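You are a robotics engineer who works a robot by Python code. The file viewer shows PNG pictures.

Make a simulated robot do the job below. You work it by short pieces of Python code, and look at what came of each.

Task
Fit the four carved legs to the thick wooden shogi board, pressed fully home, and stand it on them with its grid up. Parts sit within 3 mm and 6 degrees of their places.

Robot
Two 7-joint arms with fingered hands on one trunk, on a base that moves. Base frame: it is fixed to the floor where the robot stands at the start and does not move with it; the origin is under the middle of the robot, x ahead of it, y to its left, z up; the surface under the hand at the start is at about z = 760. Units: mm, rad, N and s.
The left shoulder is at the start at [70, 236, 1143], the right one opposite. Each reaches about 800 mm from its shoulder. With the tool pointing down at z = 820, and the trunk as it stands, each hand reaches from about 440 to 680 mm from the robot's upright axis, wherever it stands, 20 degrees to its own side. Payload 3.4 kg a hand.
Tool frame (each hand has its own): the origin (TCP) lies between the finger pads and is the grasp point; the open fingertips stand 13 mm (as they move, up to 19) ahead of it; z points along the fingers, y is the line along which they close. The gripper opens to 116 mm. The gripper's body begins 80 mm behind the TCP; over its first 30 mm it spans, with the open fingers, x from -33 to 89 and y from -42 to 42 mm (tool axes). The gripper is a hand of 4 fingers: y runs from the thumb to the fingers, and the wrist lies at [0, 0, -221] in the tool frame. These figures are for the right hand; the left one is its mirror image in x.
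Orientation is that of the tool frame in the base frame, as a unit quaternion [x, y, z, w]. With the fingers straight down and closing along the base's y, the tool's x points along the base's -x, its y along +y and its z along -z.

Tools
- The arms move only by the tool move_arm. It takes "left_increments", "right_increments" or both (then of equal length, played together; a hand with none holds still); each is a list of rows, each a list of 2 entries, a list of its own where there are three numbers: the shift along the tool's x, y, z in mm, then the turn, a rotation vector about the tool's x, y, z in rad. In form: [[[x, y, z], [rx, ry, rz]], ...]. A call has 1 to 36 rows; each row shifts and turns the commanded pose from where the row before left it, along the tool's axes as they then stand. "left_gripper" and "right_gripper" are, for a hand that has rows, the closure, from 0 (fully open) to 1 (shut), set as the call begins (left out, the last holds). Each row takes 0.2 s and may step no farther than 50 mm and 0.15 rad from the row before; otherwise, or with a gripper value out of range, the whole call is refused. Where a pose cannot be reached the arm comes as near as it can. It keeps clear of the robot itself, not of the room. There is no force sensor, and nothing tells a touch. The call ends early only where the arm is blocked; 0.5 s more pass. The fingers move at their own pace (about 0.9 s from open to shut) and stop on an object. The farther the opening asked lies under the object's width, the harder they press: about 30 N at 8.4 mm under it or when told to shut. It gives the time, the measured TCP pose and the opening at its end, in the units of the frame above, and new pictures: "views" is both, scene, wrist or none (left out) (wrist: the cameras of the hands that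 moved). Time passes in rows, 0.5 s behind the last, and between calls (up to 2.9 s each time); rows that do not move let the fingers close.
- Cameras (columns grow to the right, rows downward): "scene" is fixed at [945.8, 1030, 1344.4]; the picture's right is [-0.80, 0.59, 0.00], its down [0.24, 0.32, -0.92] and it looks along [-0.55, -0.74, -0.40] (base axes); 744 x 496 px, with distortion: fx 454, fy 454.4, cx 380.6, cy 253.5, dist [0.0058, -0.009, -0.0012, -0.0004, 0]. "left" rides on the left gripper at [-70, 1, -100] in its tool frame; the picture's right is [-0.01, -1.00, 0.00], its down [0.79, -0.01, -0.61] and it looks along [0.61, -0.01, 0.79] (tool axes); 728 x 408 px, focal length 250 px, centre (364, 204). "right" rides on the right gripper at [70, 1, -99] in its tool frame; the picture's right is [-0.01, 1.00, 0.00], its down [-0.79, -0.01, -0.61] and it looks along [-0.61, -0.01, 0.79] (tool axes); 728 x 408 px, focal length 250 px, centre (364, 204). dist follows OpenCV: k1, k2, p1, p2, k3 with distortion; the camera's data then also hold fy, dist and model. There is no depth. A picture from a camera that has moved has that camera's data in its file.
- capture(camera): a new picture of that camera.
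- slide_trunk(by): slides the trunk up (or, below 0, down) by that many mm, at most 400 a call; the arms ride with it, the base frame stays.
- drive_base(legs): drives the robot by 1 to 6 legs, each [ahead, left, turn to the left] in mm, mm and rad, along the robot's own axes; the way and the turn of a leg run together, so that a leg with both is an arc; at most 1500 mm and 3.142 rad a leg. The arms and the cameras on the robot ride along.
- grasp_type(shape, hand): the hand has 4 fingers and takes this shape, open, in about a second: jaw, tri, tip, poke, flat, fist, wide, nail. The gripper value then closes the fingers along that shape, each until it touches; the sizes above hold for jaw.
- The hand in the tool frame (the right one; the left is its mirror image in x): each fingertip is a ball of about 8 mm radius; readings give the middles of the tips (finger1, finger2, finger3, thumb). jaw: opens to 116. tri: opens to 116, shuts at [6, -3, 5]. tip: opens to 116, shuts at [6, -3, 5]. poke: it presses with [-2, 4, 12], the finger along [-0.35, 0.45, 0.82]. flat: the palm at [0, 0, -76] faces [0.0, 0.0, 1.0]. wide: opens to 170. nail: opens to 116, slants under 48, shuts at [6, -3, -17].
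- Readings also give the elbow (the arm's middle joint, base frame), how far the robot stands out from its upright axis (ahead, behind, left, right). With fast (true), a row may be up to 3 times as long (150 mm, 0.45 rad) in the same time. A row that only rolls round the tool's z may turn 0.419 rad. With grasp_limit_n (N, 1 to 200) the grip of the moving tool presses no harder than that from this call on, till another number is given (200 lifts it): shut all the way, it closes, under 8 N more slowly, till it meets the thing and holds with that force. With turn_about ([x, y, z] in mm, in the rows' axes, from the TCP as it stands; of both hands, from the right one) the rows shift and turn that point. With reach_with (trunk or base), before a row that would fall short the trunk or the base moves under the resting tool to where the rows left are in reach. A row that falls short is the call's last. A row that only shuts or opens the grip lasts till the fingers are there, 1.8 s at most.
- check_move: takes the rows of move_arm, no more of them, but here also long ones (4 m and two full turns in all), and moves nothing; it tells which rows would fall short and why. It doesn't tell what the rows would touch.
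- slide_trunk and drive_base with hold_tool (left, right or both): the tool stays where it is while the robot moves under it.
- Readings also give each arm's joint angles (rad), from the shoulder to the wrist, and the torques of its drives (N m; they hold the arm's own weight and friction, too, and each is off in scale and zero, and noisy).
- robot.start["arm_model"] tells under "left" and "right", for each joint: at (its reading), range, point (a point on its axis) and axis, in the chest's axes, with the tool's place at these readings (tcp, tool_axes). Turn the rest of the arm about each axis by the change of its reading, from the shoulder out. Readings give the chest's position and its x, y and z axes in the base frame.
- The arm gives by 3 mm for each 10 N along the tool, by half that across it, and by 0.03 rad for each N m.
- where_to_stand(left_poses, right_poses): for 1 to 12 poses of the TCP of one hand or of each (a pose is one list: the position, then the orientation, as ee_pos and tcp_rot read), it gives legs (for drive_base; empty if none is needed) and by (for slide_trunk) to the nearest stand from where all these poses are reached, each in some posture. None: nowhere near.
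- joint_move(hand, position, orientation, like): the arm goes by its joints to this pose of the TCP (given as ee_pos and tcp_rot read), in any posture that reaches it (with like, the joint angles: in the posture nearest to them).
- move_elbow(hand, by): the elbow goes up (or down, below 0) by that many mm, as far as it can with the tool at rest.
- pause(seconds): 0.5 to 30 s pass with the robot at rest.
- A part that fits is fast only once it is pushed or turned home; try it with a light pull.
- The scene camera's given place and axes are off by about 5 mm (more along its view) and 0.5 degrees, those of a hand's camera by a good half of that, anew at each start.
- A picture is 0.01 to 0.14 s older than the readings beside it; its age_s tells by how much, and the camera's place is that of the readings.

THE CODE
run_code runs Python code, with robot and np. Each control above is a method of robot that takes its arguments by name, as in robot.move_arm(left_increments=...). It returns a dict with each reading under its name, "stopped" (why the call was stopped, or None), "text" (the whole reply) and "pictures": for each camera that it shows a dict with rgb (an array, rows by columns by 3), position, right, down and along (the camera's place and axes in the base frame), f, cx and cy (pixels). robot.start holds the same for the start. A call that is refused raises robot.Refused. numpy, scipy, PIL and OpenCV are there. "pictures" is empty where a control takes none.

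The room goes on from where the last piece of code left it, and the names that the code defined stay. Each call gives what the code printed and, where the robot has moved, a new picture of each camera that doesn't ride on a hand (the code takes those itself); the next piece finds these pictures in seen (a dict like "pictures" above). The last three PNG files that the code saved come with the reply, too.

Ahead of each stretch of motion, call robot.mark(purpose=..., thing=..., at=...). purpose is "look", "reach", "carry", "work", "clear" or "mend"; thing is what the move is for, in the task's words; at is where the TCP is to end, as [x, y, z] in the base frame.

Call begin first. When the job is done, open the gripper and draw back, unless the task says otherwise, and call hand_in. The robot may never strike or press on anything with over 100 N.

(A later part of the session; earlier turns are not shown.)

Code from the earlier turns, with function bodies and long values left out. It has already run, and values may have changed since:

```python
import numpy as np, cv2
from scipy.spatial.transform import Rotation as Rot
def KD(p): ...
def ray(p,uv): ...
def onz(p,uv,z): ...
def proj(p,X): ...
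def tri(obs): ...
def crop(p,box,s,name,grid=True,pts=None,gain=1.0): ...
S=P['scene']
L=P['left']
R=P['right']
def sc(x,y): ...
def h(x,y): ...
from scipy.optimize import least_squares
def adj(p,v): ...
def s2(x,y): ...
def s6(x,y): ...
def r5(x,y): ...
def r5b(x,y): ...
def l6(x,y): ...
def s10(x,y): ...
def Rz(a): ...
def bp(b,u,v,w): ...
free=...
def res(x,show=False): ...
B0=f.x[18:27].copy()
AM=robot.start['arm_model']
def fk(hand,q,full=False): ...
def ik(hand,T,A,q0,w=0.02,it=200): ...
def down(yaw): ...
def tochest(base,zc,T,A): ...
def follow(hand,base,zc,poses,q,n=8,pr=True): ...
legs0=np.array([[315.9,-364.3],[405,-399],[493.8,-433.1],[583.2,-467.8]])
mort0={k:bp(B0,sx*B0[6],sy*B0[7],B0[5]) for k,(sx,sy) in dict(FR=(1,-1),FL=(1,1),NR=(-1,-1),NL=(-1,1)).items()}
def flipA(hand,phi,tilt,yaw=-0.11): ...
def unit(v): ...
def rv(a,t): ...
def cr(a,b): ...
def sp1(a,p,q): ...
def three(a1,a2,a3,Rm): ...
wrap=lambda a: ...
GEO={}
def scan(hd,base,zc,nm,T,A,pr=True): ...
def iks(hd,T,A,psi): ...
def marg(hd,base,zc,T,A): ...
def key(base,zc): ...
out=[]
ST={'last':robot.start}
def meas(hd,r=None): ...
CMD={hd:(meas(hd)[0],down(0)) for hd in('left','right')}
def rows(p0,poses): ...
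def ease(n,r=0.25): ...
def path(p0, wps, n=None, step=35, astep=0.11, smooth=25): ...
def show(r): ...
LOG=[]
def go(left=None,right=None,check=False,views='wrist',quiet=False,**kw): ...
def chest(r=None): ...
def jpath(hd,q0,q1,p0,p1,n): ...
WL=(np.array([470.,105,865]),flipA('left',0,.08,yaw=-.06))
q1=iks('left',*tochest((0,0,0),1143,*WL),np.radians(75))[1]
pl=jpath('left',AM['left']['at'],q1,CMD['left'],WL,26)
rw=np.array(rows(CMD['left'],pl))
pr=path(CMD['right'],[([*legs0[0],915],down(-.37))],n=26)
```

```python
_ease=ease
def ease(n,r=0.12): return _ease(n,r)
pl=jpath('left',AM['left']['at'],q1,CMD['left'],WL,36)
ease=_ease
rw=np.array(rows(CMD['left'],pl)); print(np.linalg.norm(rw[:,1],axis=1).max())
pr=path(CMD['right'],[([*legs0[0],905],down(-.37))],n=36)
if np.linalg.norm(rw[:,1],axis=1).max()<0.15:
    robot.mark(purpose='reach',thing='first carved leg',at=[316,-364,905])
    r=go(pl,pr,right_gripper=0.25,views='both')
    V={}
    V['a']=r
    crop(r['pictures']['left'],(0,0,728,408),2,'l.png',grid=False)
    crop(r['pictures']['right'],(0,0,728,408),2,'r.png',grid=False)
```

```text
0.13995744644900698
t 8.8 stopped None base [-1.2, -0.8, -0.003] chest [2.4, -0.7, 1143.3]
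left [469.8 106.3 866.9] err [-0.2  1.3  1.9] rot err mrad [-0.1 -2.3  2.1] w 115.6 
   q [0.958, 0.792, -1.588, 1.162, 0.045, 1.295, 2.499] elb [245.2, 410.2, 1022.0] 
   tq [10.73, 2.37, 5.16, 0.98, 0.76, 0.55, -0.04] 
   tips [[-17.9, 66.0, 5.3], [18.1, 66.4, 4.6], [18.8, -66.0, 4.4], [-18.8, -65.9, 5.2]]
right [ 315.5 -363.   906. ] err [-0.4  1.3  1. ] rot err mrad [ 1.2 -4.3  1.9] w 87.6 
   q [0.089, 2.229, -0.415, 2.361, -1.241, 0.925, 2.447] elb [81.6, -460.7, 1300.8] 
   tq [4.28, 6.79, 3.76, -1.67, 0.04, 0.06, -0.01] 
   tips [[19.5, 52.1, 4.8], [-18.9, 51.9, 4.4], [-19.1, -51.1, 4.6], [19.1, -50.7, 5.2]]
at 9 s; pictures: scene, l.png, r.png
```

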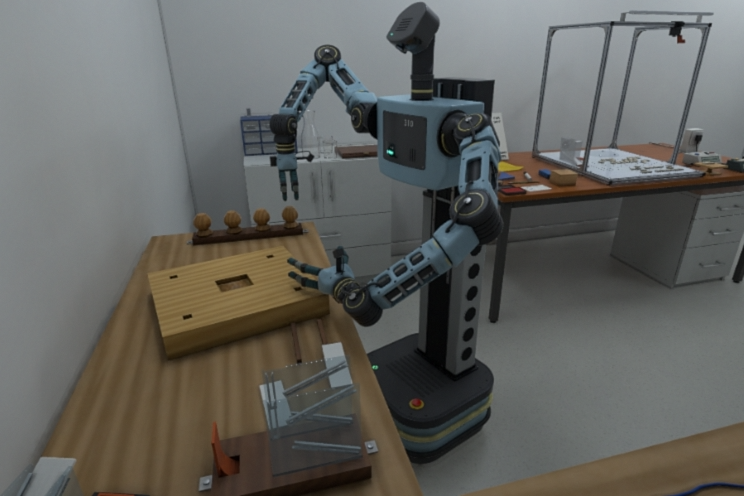

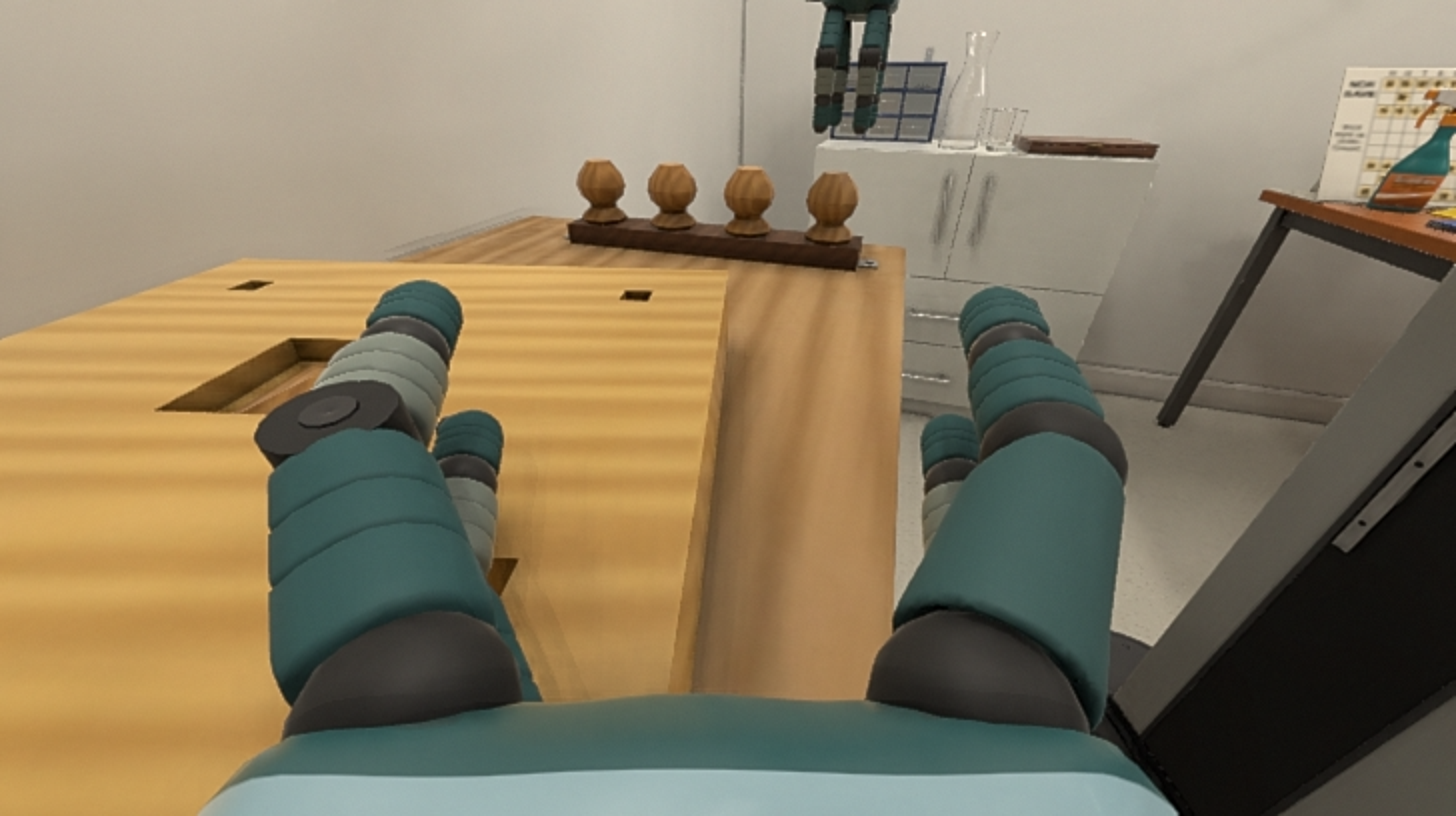

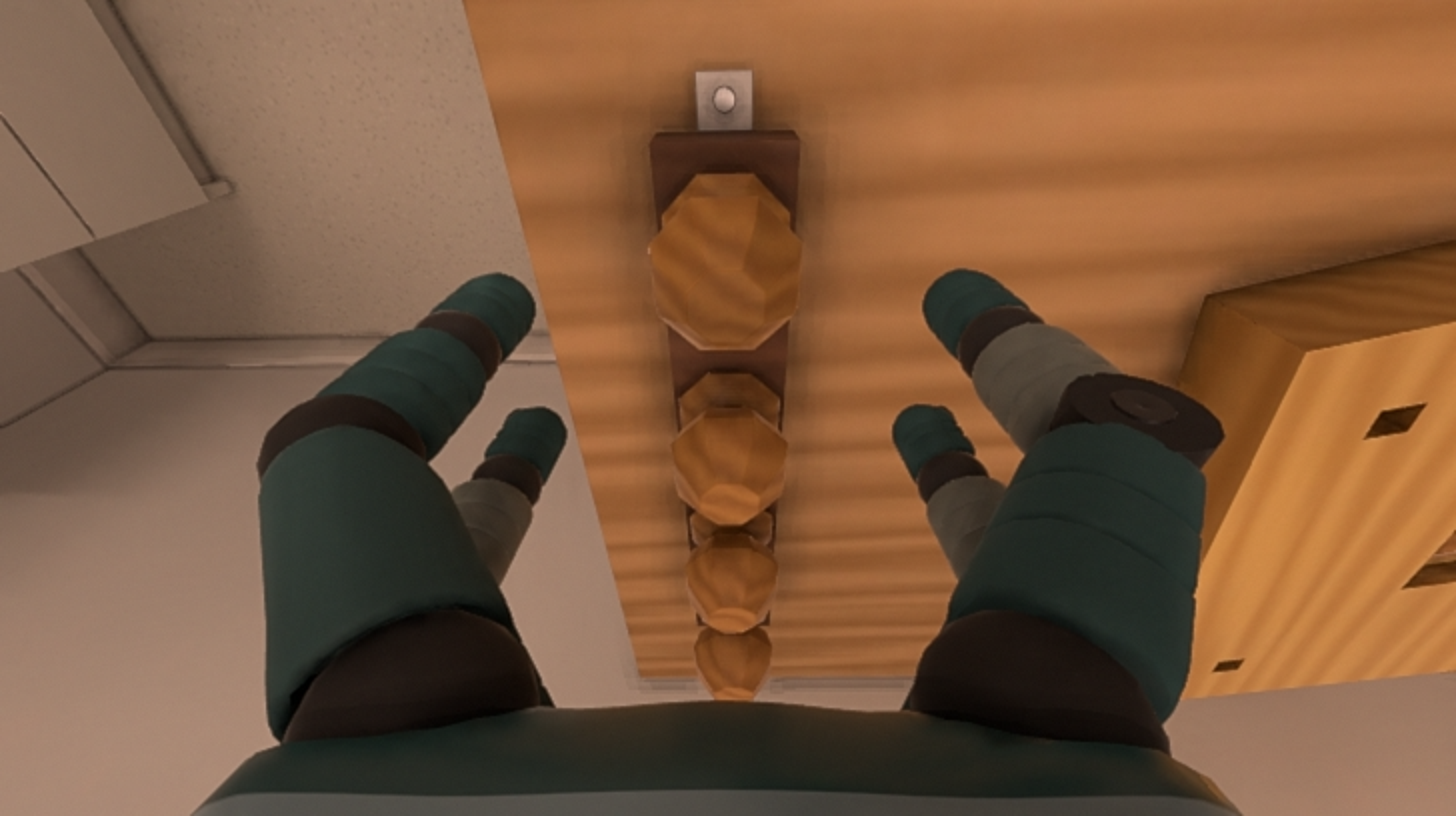

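```python
def snap(c,n=4):
    ps=[robot.capture(camera=c)['pictures'][c] for i in range(n)]
    p=dict(ps[-1]); p['rgb']=np.mean([q['rgb'].astype(float) for q in ps],0).round().astype(np.uint8)
    if c!='scene': p['tool']=meas(c)
    return p
La,Ra,Sa=snap('left'),snap('right'),snap('scene')
L['tool']=meas('left',robot.start);R['tool']=meas('right',robot.start)
for p in(L,La,R,Ra):
    T,A=p['tool']; print(A.T@(p['position']-T),np.round(1000*A.T@p['right']),np.round(1000*A.T@p['down']))
crop(La,(275,70,450,160),8,'l.png',gain=1.2)
crop(Ra,(305,25,425,275),6,'r.png',gain=1.4)
crop(Ra,(580,120,728,360),6,'r2.png',gain=1.3)
```

```text
[-70.8   1.1 -99.4] [   -9. -1000.    -1.] [ 794.   -6. -607.]
[ -66.3    0.8 -100.6] [   -9. -1000.    -2.] [ 796.   -6. -605.]
[ 70.1   1.8 -99.5] [ -10. 1000.   -1.] [-794.   -8. -608.]
[  70.1    1.7 -100.1] [ -10. 1000.   -0.] [-796.   -8. -606.]
at 9 s; pictures: l.png, r.png, r2.png
```

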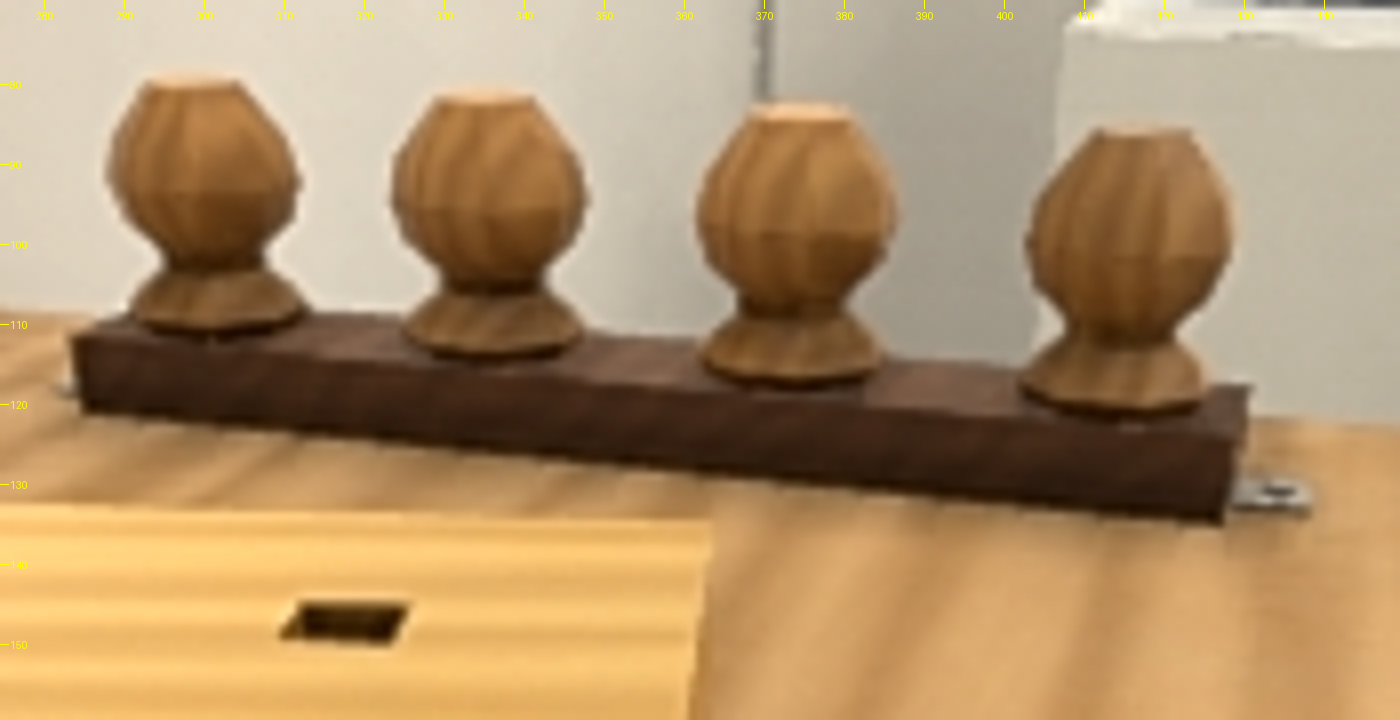

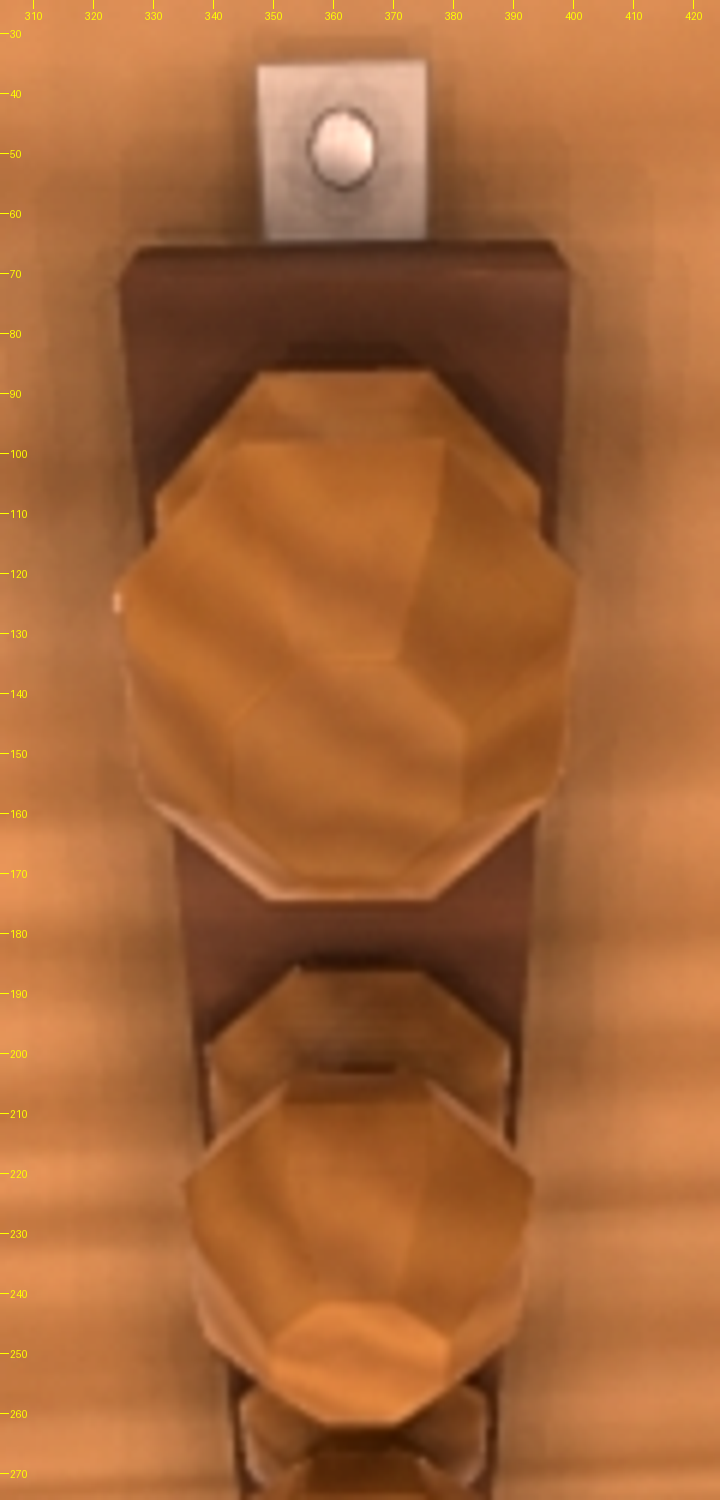

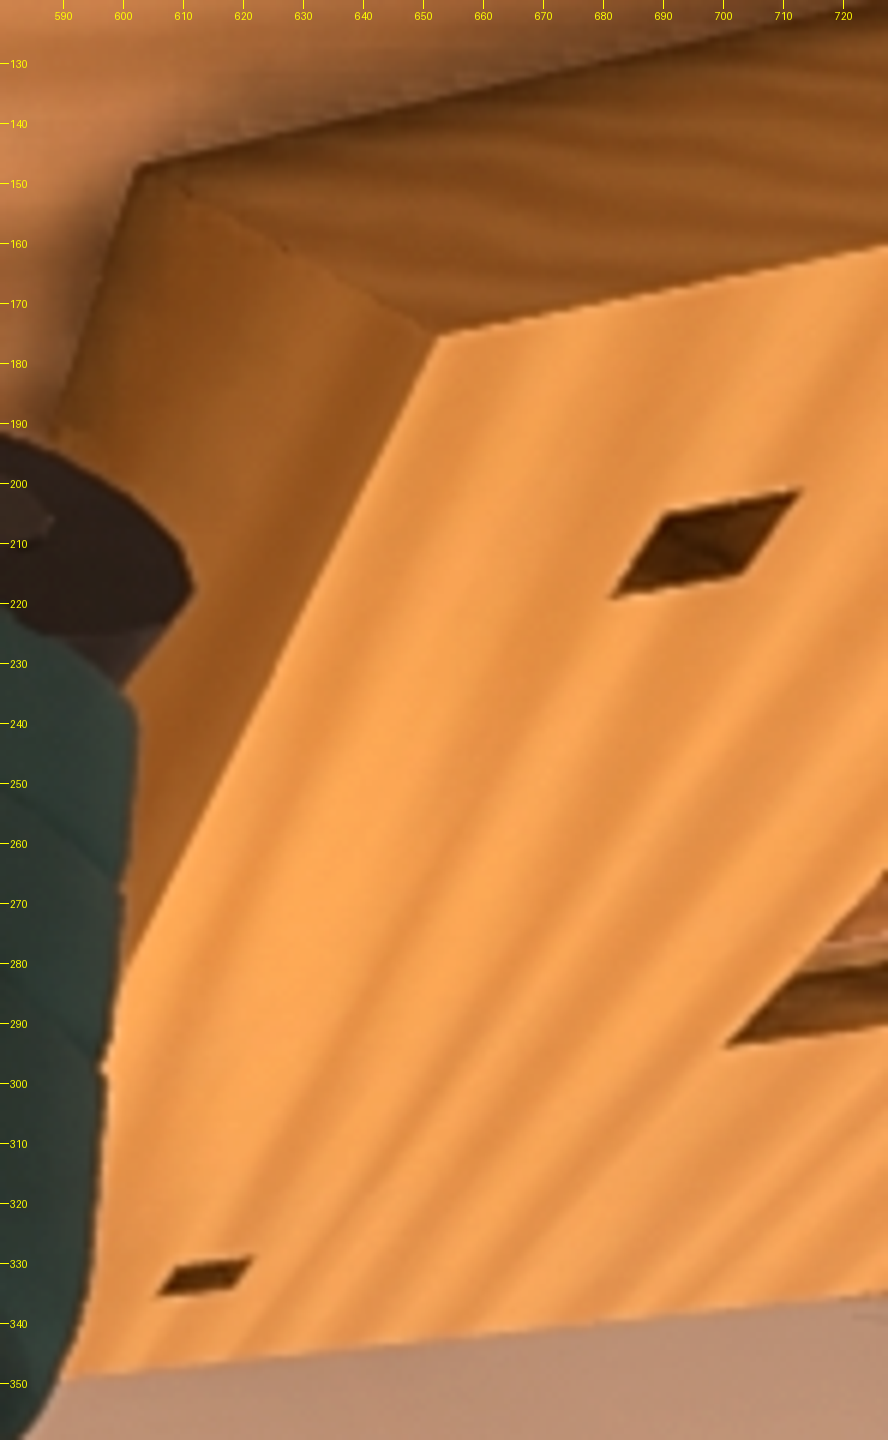

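```python
r=robot.capture(camera='left'); print(r.keys()); print(r['text'])
print(V['a']['pictures']['left']['position'],La['position'],r['pictures']['left']['position'])
print(V['a']['pictures']['right']['position'],Ra['position'])
```

```text
dict_keys(['stopped', 'text', 'taken', 'pictures'])
taken
[476.6 211.7 925. ] [476.6 211.7 925. ] [476.6 211.7 925. ]
[ 250.3 -336.3 1005.9] [ 250.3 -336.3 1005.9]
at 9 s; pictures: none, as the robot has not moved
```

```python
def cp(x0,y0,s): return lambda x,y:(x0+x/s-.5,y0+y/s-.5)
a6=cp(305,25,6); b6=cp(580,120,6); l8=cp(275,70,8)
C0={'S':S,'L':L,'R':R,'La':La,'Ra':Ra}; CN=list(C0)
free2={k:list(v) for k,v in free.items() if k not in('stick','leg1','leg2')}
free2['screw']+= [('Ra',a6(343,145)),('La',l8(1278,490))]
free2['rk']+=[('La',l8(1223,524))]
free2['tc']+=[('La',h(905,247))]
free2['tf']+=[('Ra',h(638,677))]
free2['leg3']+=[('Ra',h(732,620)),('La',l8(485,95))]
free2['leg4']+=[('La',l8(192,80))]
free2['leg2']=free['leg2']+[('Ra',a6(361,1363)),('La',l8(803,112))]
names=list(free2)
t8=np.tan(np.pi/8)
def octv(r): return np.array([(-r,-r*t8),(-r,r*t8),(-r*t8,r),(r*t8,r),(r,r*t8),(r,-r*t8),(r*t8,-r),(-r*t8,-r)])
def res(x,show=False):
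    C={k:adj(C0[k],x[6*i:6*i+6]) for i,k in enumerate(CN)}
    b=x[30:39]; hx,hy=x[39:41]; lg=x[41:52]; r=[]
    for i,k in enumerate(CN):
        r+=list(x[6*i:6*i+3]/(6 if k=='S' else 2.5))+list(x[6*i+3:6*i+6]/(0.009 if k=='S' else 0.005))
    r+=list((x[12:15]-x[24:27])/1.0)+list((x[15:18]-x[27:30])/0.003)
    a,c,T,mx,my=b[3]/2,b[4]/2,b[5],b[6],b[7]
    ob=[('S',s2(1392,407),(-a,c,T)),('S',s2(1073,75),(-a,-c,T)),('S',s2(122,268),(a,-c,T)),('S',s2(228,716),(a,c,T)),
        ('S',s2(1398,549),(-a,c,0)),('S',s2(263,876),(a,c,0)),
        ('S',s2(1177,377),(-mx,my,T)),('S',s2(981,151),(-mx,-my,T)),('S',s2(305,294),(mx,-my,T)),('S',s2(403,573),(mx,my,T)),
        ('R',r5(543,238),(-a,c,T)),('R',r5(262,359),(-mx,my,T)),('L',h(310,15),(-a,c,T)),('L',h(890,98),(-a,-c,T)),
        ('R',h(899,599),(a,-c,T)),('R',h(889,561),(a,-c,0)),
        ('Ra',b6(439,337),(-a,-c,T)),('Ra',b6(135,165),(-a,-c,0)),('Ra',b6(665,513),(-mx-hx,-my-hy,T)),('Ra',b6(806,487),(-mx-hx,-my+hy,T)),('Ra',b6(743,574),(-mx+hx,-my+hy,T)),('Ra',b6(608,601),(-mx+hx,-my-hy,T)),('Ra',b6(205,1276),(mx,-my,T)),
        ('La',l8(712,520),(-a,-c,T)),('La',l8(411,603),(-mx-hx,-my-hy,T)),('La',l8(300,601),(-mx+hx,-my-hy,T)),('La',l8(278,640),(-mx+hx,-my+hy,T)),('La',l8(396,644),(-mx-hx,-my+hy,T)),
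        ('La',h(250,285.5),(mx,-my,T)),('La',h(244,259),(a,-c,T)),('La',h(518,559),(-mx-hx,my-hy,T))]
    for k,uv,q in ob:
        e=(proj(C[k],bp(b,*q))[0]-uv); r+=list(e/0.4)
        if show and np.abs(e).max()>.5: print(k,np.round(q),e)
    lp=lambda rr,z,i: np.r_[lg[:2],0]+Rz(lg[2])@np.r_[octv(rr)[i] if i is not None else (0,0),z]
    ob=[('Ra',a6(*uv),lp(lg[3],lg[4],i)) for uv,i in[((258,372),0),((432,371),1),((157,497),7),((541,492),2)]]
    ob+=[('Ra',a6(*uv),lp(lg[5],lg[6],i)) for uv,i in[((232,441),0),((446,438),1),((117,585),7),((577,575),2)]]
    ob+=[('Ra',a6(*uv),lp(lg[7],lg[8],i)) for uv,i in[((297,661),0),((398,659),1),((232,725),7),((465,722),2),((236,818),6),((462,815),3),((300,875),5),((397,874),4)]]
    ob+=[('Ra',a6(*uv),lp(lg[9],lg[10],i)) for uv,i in[((270,899),5),((433,898),4),((148,803),6),((548,800),3)]]
    ob+=[(k,uv,lp(0,lg[8],None)) for k,uv in free['leg1']+[('La',l8(1142,131))]]
    for k,uv,X in ob:
        e=proj(C[k],X)[0]-uv; r+=list(e/0.4)
        if show and np.abs(e).max()>.5: print('leg',k,X,e)
    for j,n in enumerate(names):
        X=x[52+3*j:55+3*j]
        for k,uv in free2[n]:
            e=proj(C[k],X)[0]-uv; r+=list(e/0.6)
        if show: print(n,X)
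        if n in('tc','tf','card','card2','rk'): r.append((X[2]-b[8])/1.0)
    r.append((b[8]-760)/3)
    return np.array(r)
x0=np.r_[np.zeros(30),B0,9,9,[316,-364,-.37,25,788,27,822,12,854,24,835],np.concatenate([tri([(C0[k],uv) for k,uv in free2[n]])[0] for n in names])]
f=least_squares(res,x0,loss='soft_l1',x_scale='jac'); res(f.x,True)
np.set_printoptions(precision=3); print(f.x[:30].reshape(5,6)); print(f.x[30:41]); print(f.x[41:52]); np.set_printoptions(precision=1)
CC={k:adj(C0[k],f.x[6*i:6*i+6]) for i,k in enumerate(CN)}
B1=f.x[30:39].copy(); lg=f.x[41:52].copy()
for k,hd in(('L','left'),('La','left'),('R','right'),('Ra','right')):
    T,A=C0[k]['tool']; print(k,A.T@(CC[k]['position']-T),np.round(1000*A.T@CC[k]['right']),np.round(1000*A.T@CC[k]['down']))
# leg profile from the side view
p=CC['La']; n=np.r_[unit(lg[:2]-p['position'][:2]),0]
for uv in[(1092,131),(1194,131),(1034,208),(1228,208),(1027,243),(1234,243),(1042,298),(1207,298),(1066,324),(1176,324),(1063,340),(1175,340),(1021,378),(1205,385),(1023,388),(1203,395)]:
    o,d=ray(p,l8(*uv)); X=o+d*((np.r_[lg[:2],0]-o)@n)/(d@n); print(uv,round(np.linalg.norm(X[:2]-lg[:2]),1),round(X[2],1))
print('rack top',tri([(CC['La'],l8(1231,441)),(CC['Ra'],a6(571,267))]))
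```

```text
S [182. 167.   0.] [0.5 0. ]
R [-182.  167.   57.] [1.4 0.7]
R [ 182. -167.    0.] [-0.6 -0.3]
Ra [-182. -167.    0.] [0.8 0.4]
Ra [-117. -120.   57.] [ 0.1 -0.5]
La [ 182. -167.   57.] [-0.7  0.1]
leg Ra [ 289.1 -365.   790.9] [0.8 0.2]
leg Ra [ 288.3 -365.1  826.4] [ 1.9 -0.1]
leg Ra [ 308.5 -374.2  853.8] [-0.6  0.5]
leg Ra [ 327.8 -373.7  853.8] [ 0.6 -0.2]
leg Ra [ 335.7 -345.5  840.9] [ 0.3 -0.5]
tc [ 201.5 -418.5  759.9]
tf [ 718.9 -624.7  758.6]
screw [ 272.1 -346.8  761.1]
leg3 [ 495.4 -432.6  854.1]
leg4 [ 584.5 -467.1  854.3]
card [686.5 346.1 761. ]
card2 [725.9 336.1 761.6]
rk [ 294.4 -323.4  759.9]
leg2 [ 406.6 -398.4  854. ]
[[-2.531 -1.834 -3.17   0.007 -0.01   0.005]
 [ 1.351 -3.325  1.764 -0.001 -0.001  0.001]
 [ 1.331  0.454 -0.89  -0.003  0.001 -0.002]
 [-4.402  2.496  2.261 -0.002  0.004 -0.006]
 [ 0.216  0.089 -2.186 -0.003  0.001 -0.003]]
[647.105   0.413  -0.11  364.337 334.194  56.859 126.378 110.37  759.787   9.227   9.312]
[ 317.894 -364.306   -0.367   26.602  790.914   27.368  826.417   12.666  853.794   23.919  840.896]
L [ -72.2   -2.2 -101.2] [  -10. -1000.    -2.] [ 795.   -7. -607.]
La [ -68.8   -3.7 -102.7] [  -13. -1000.    -8.] [ 797.   -6. -604.]
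R [ 68.8   2.2 -98.6] [ -12. 1000.    2.] [-794.   -8. -608.]
Ra [ 69.9   1.9 -98. ] [ -13. 1000.    3.] [-796.   -9. -605.]
(1092, 131) 13.9 853.0
(1194, 131) 12.8 853.9
(1034, 208) 27.6 833.2
(1228, 208) 24.4 835.3
(1027, 243) 28.6 824.1
(1234, 243) 27.3 826.5
(1042, 298) 23.1 809.8
(1207, 298) 22.1 812.0
(1066, 324) 15.7 803.2
(1176, 324) 14.6 804.8
(1063, 340) 16.1 798.9
(1175, 340) 14.9 800.5
(1021, 378) 27.0 787.8
(1205, 385) 24.8 788.7
(1023, 388) 26.2 785.1
(1203, 395) 24.6 786.0
rack top (array([ 294.7, -323.5,  782.1]), [array([0.3, 0.1]), array([-0.,  1.])])
at 9 s; pictures: none, as the robot has not moved
```

```python
robot.mark(purpose='reach',thing='first carved leg',at=[318,-365,832])
G0=np.array([317.6,-365.2,831.])
r=go(right=path(CMD['right'],[(G0,down(-.368))],n=6),views='none')
Rb0=snap('right')
r=go(right=[CMD['right']],right_gripper=1.0,views='none')
Rb=snap('right'); Lb=snap('left')
crop(Rb0,(200,60,530,330),3,'r0.png',gain=1.4)
crop(Rb,(200,60,530,330),3,'r.png',gain=1.4)
crop(Lb,(360,40,470,150),8,'l.png',gain=1.2)
```

```text
t 10.5 stopped None base [-1.2, -0.8, -0.003] chest [2.6, -0.7, 1143.3]
left [470.1 106.3 867.1] err [0.1 1.3 2.1] rot err mrad [-4.1 -2.2  2.1] w 115.6 
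   q [0.958, 0.792, -1.588, 1.162, 0.045, 1.297, 2.499] elb [245.2, 410.2, 1022.0] 
   tq [10.38, 1.72, 4.84, 0.61, 0.77, 0.59, -0.01] 
   tips [[-17.9, 66.0, 5.3], [18.1, 66.4, 4.6], [18.8, -66.0, 4.4], [-18.8, -65.9, 5.2]]
right [ 316.2 -363.4  832.3] err [-1.4  1.8  1.3] rot err mrad [ 1.2 -4.3 -0.1] w 87.7 
   q [-0.216, 2.098, -0.347, 2.3, -1.518, 0.801, 2.613] elb [124.3, -478.9, 1261.5] 
   tq [5.74, 7.57, 3.57, -0.13, 0.0, -0.03, 0.01] 
   tips [[19.5, 52.1, 4.8], [-18.9, 51.9, 4.4], [-19.1, -51.1, 4.6], [19.1, -50.7, 5.2]]
t 13.0 stopped None base [-1.2, -0.8, -0.003] chest [2.7, -0.7, 1143.3]
left [470.2 106.3 867.1] err [0.2 1.3 2.1] rot err mrad [-2.1 -2.3  0.1] w 115.6 
   q [0.958, 0.792, -1.588, 1.162, 0.045, 1.297, 2.499] elb [245.2, 410.2, 1022.0] 
   tq [10.44, 2.26, 4.69, 0.79, 0.7, 0.52, -0.1] 
   tips [[-17.9, 66.0, 5.3], [18.1, 66.4, 4.6], [18.8, -66.0, 4.4], [-18.8, -65.9, 5.2]]
right [ 316.4 -363.3  832.6] err [-1.2  1.9  1.6] rot err mrad [ 1.2 -4.3 -0.1] w 38.5 
   q [-0.215, 2.1, -0.349, 2.302, -1.518, 0.799, 2.611] elb [124.3, -478.9, 1261.5] 
   tq [5.95, 7.53, 2.86, 0.02, 0.03, 0.07, 0.02] 
   tips [[18.7, 24.4, 5.0], [-19.2, 28.9, 4.6], [-19.0, -30.2, 3.8], [19.4, -23.0, 2.3]]
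at 13 s; pictures: scene, r0.png, r.png, l.png
```

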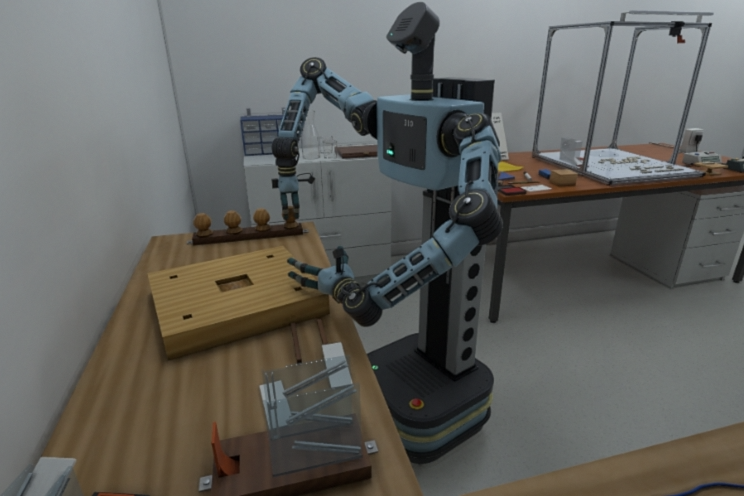

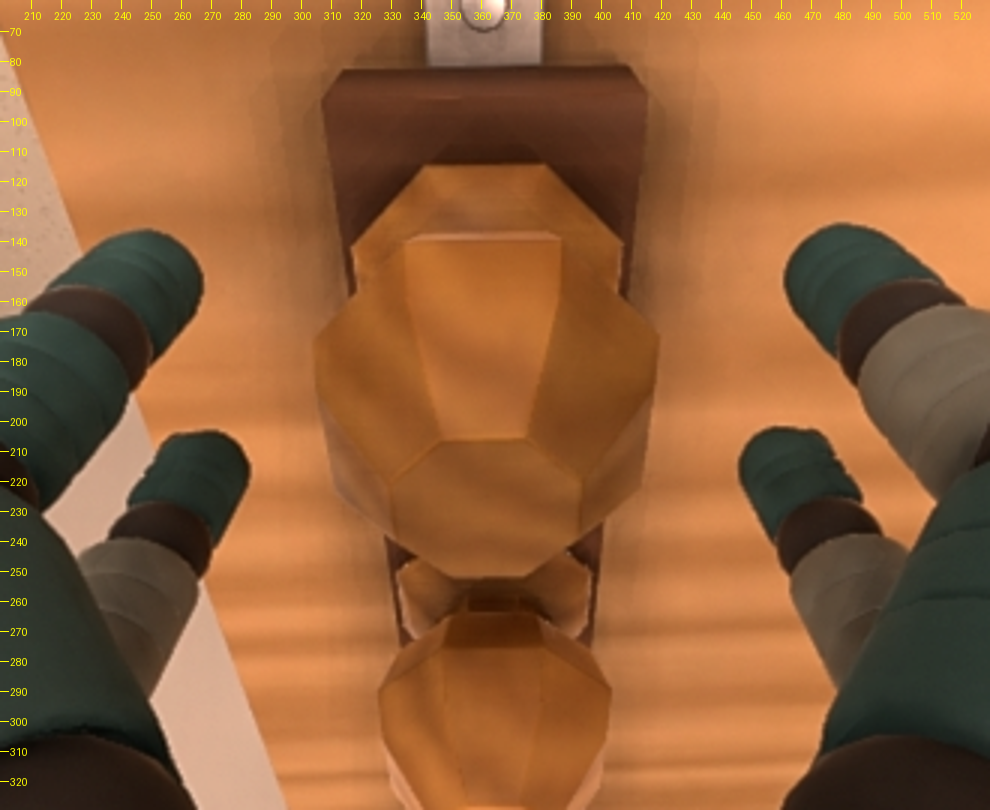

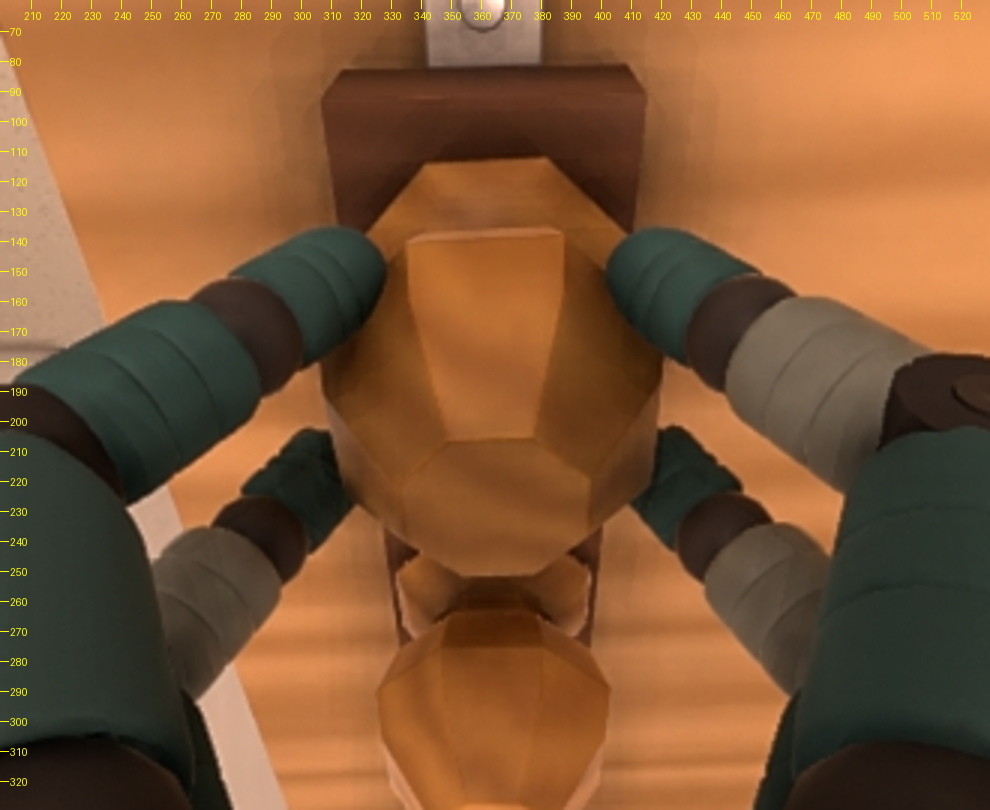

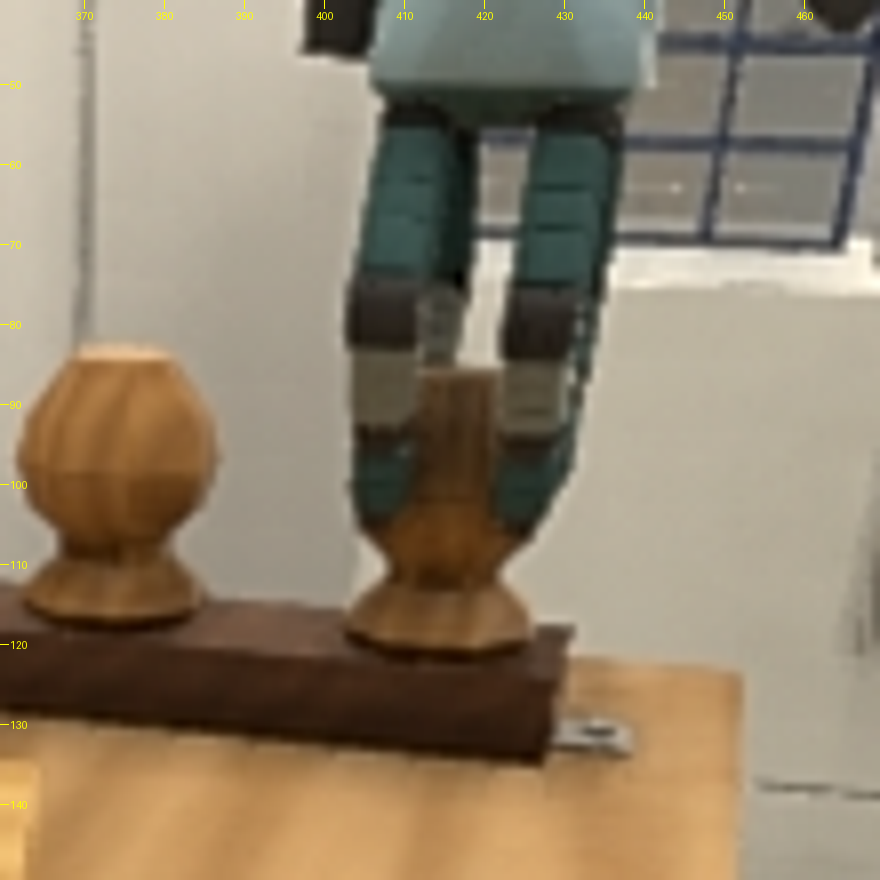

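```python
mort={k:bp(B1,sx*B1[6],sy*B1[7],B1[5]) for k,(sx,sy) in dict(FR=(1,-1),FL=(1,1),NR=(-1,-1),NL=(-1,1)).items()}; print(mort)
robot.mark(purpose='carry',thing='first carved leg',at=[507,-96,866])
pr=path(CMD['right'],[([G0[0],G0[1],915],down(-.368)),([440,-190,965],down(-.17)),([507,-96,965],down(-.11))],step=38,smooth=30)
print(len(pr),[np.round(p[0]) for p in pr[:6]])
r=go(right=pr,views='none')
Rc=snap('right'); Lc=snap('left'); Sc=snap('scene')
crop(Rc,(0,0,728,408),2,'r0.png',gain=1.2,grid=False)
crop(Rc,(280,60,450,270),6,'r.png',gain=1.4)
crop(Lc,(240,0,400,170),7,'l.png',gain=1.2)
```

```text
{'FR': array([ 760.7, -123.1,  816.6]), 'FL': array([784.8,  96.3, 816.6]), 'NR': array([509.4, -95.5, 816.6]), 'NL': array([533.5, 123.9, 816.6])}
14 [array([ 318., -365.,  841.]), array([ 318., -365.,  861.]), array([ 318., -365.,  892.]), array([ 327., -352.,  916.]), array([ 346., -324.,  927.]), array([ 367., -295.,  935.])]
t 19.1 stopped None base [-1.2, -0.8, -0.003] chest [4.4, 0.3, 1137.7]
left [469.3 107.5 865.8] err [-0.7  2.5  0.8] rot err mrad [-1.2 -3.3  1.1] w 115.6 
   q [0.993, 0.806, -1.632, 1.19, 0.077, 1.286, 2.489] elb [245.7, 413.4, 1021.3] 
   tq [10.32, 2.57, 4.49, 0.95, 0.73, 0.48, -0.11] 
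   tips [[-17.9, 66.0, 5.3], [18.1, 66.4, 4.6], [18.8, -66.0, 4.4], [-18.8, -65.9, 5.2]]
right [507.8 -96.  966.6] err [0.8 0.  1.6] rot err mrad [-2.1 -1.9 -6.1] w 37.8 
   q [1.703, 0.496, -1.59, 1.52, -1.461, 1.616, 2.712] elb [321.5, -339.3, 1172.4] 
   tq [13.84, -0.22, 6.13, -0.35, 0.04, 0.03, -0.02] 
   tips [[18.6, 22.7, 4.3], [-19.3, 27.4, 4.1], [-19.0, -28.6, 4.2], [19.2, -23.7, 3.7]]
at 19 s; pictures: scene, r0.png, r.png, l.png
```

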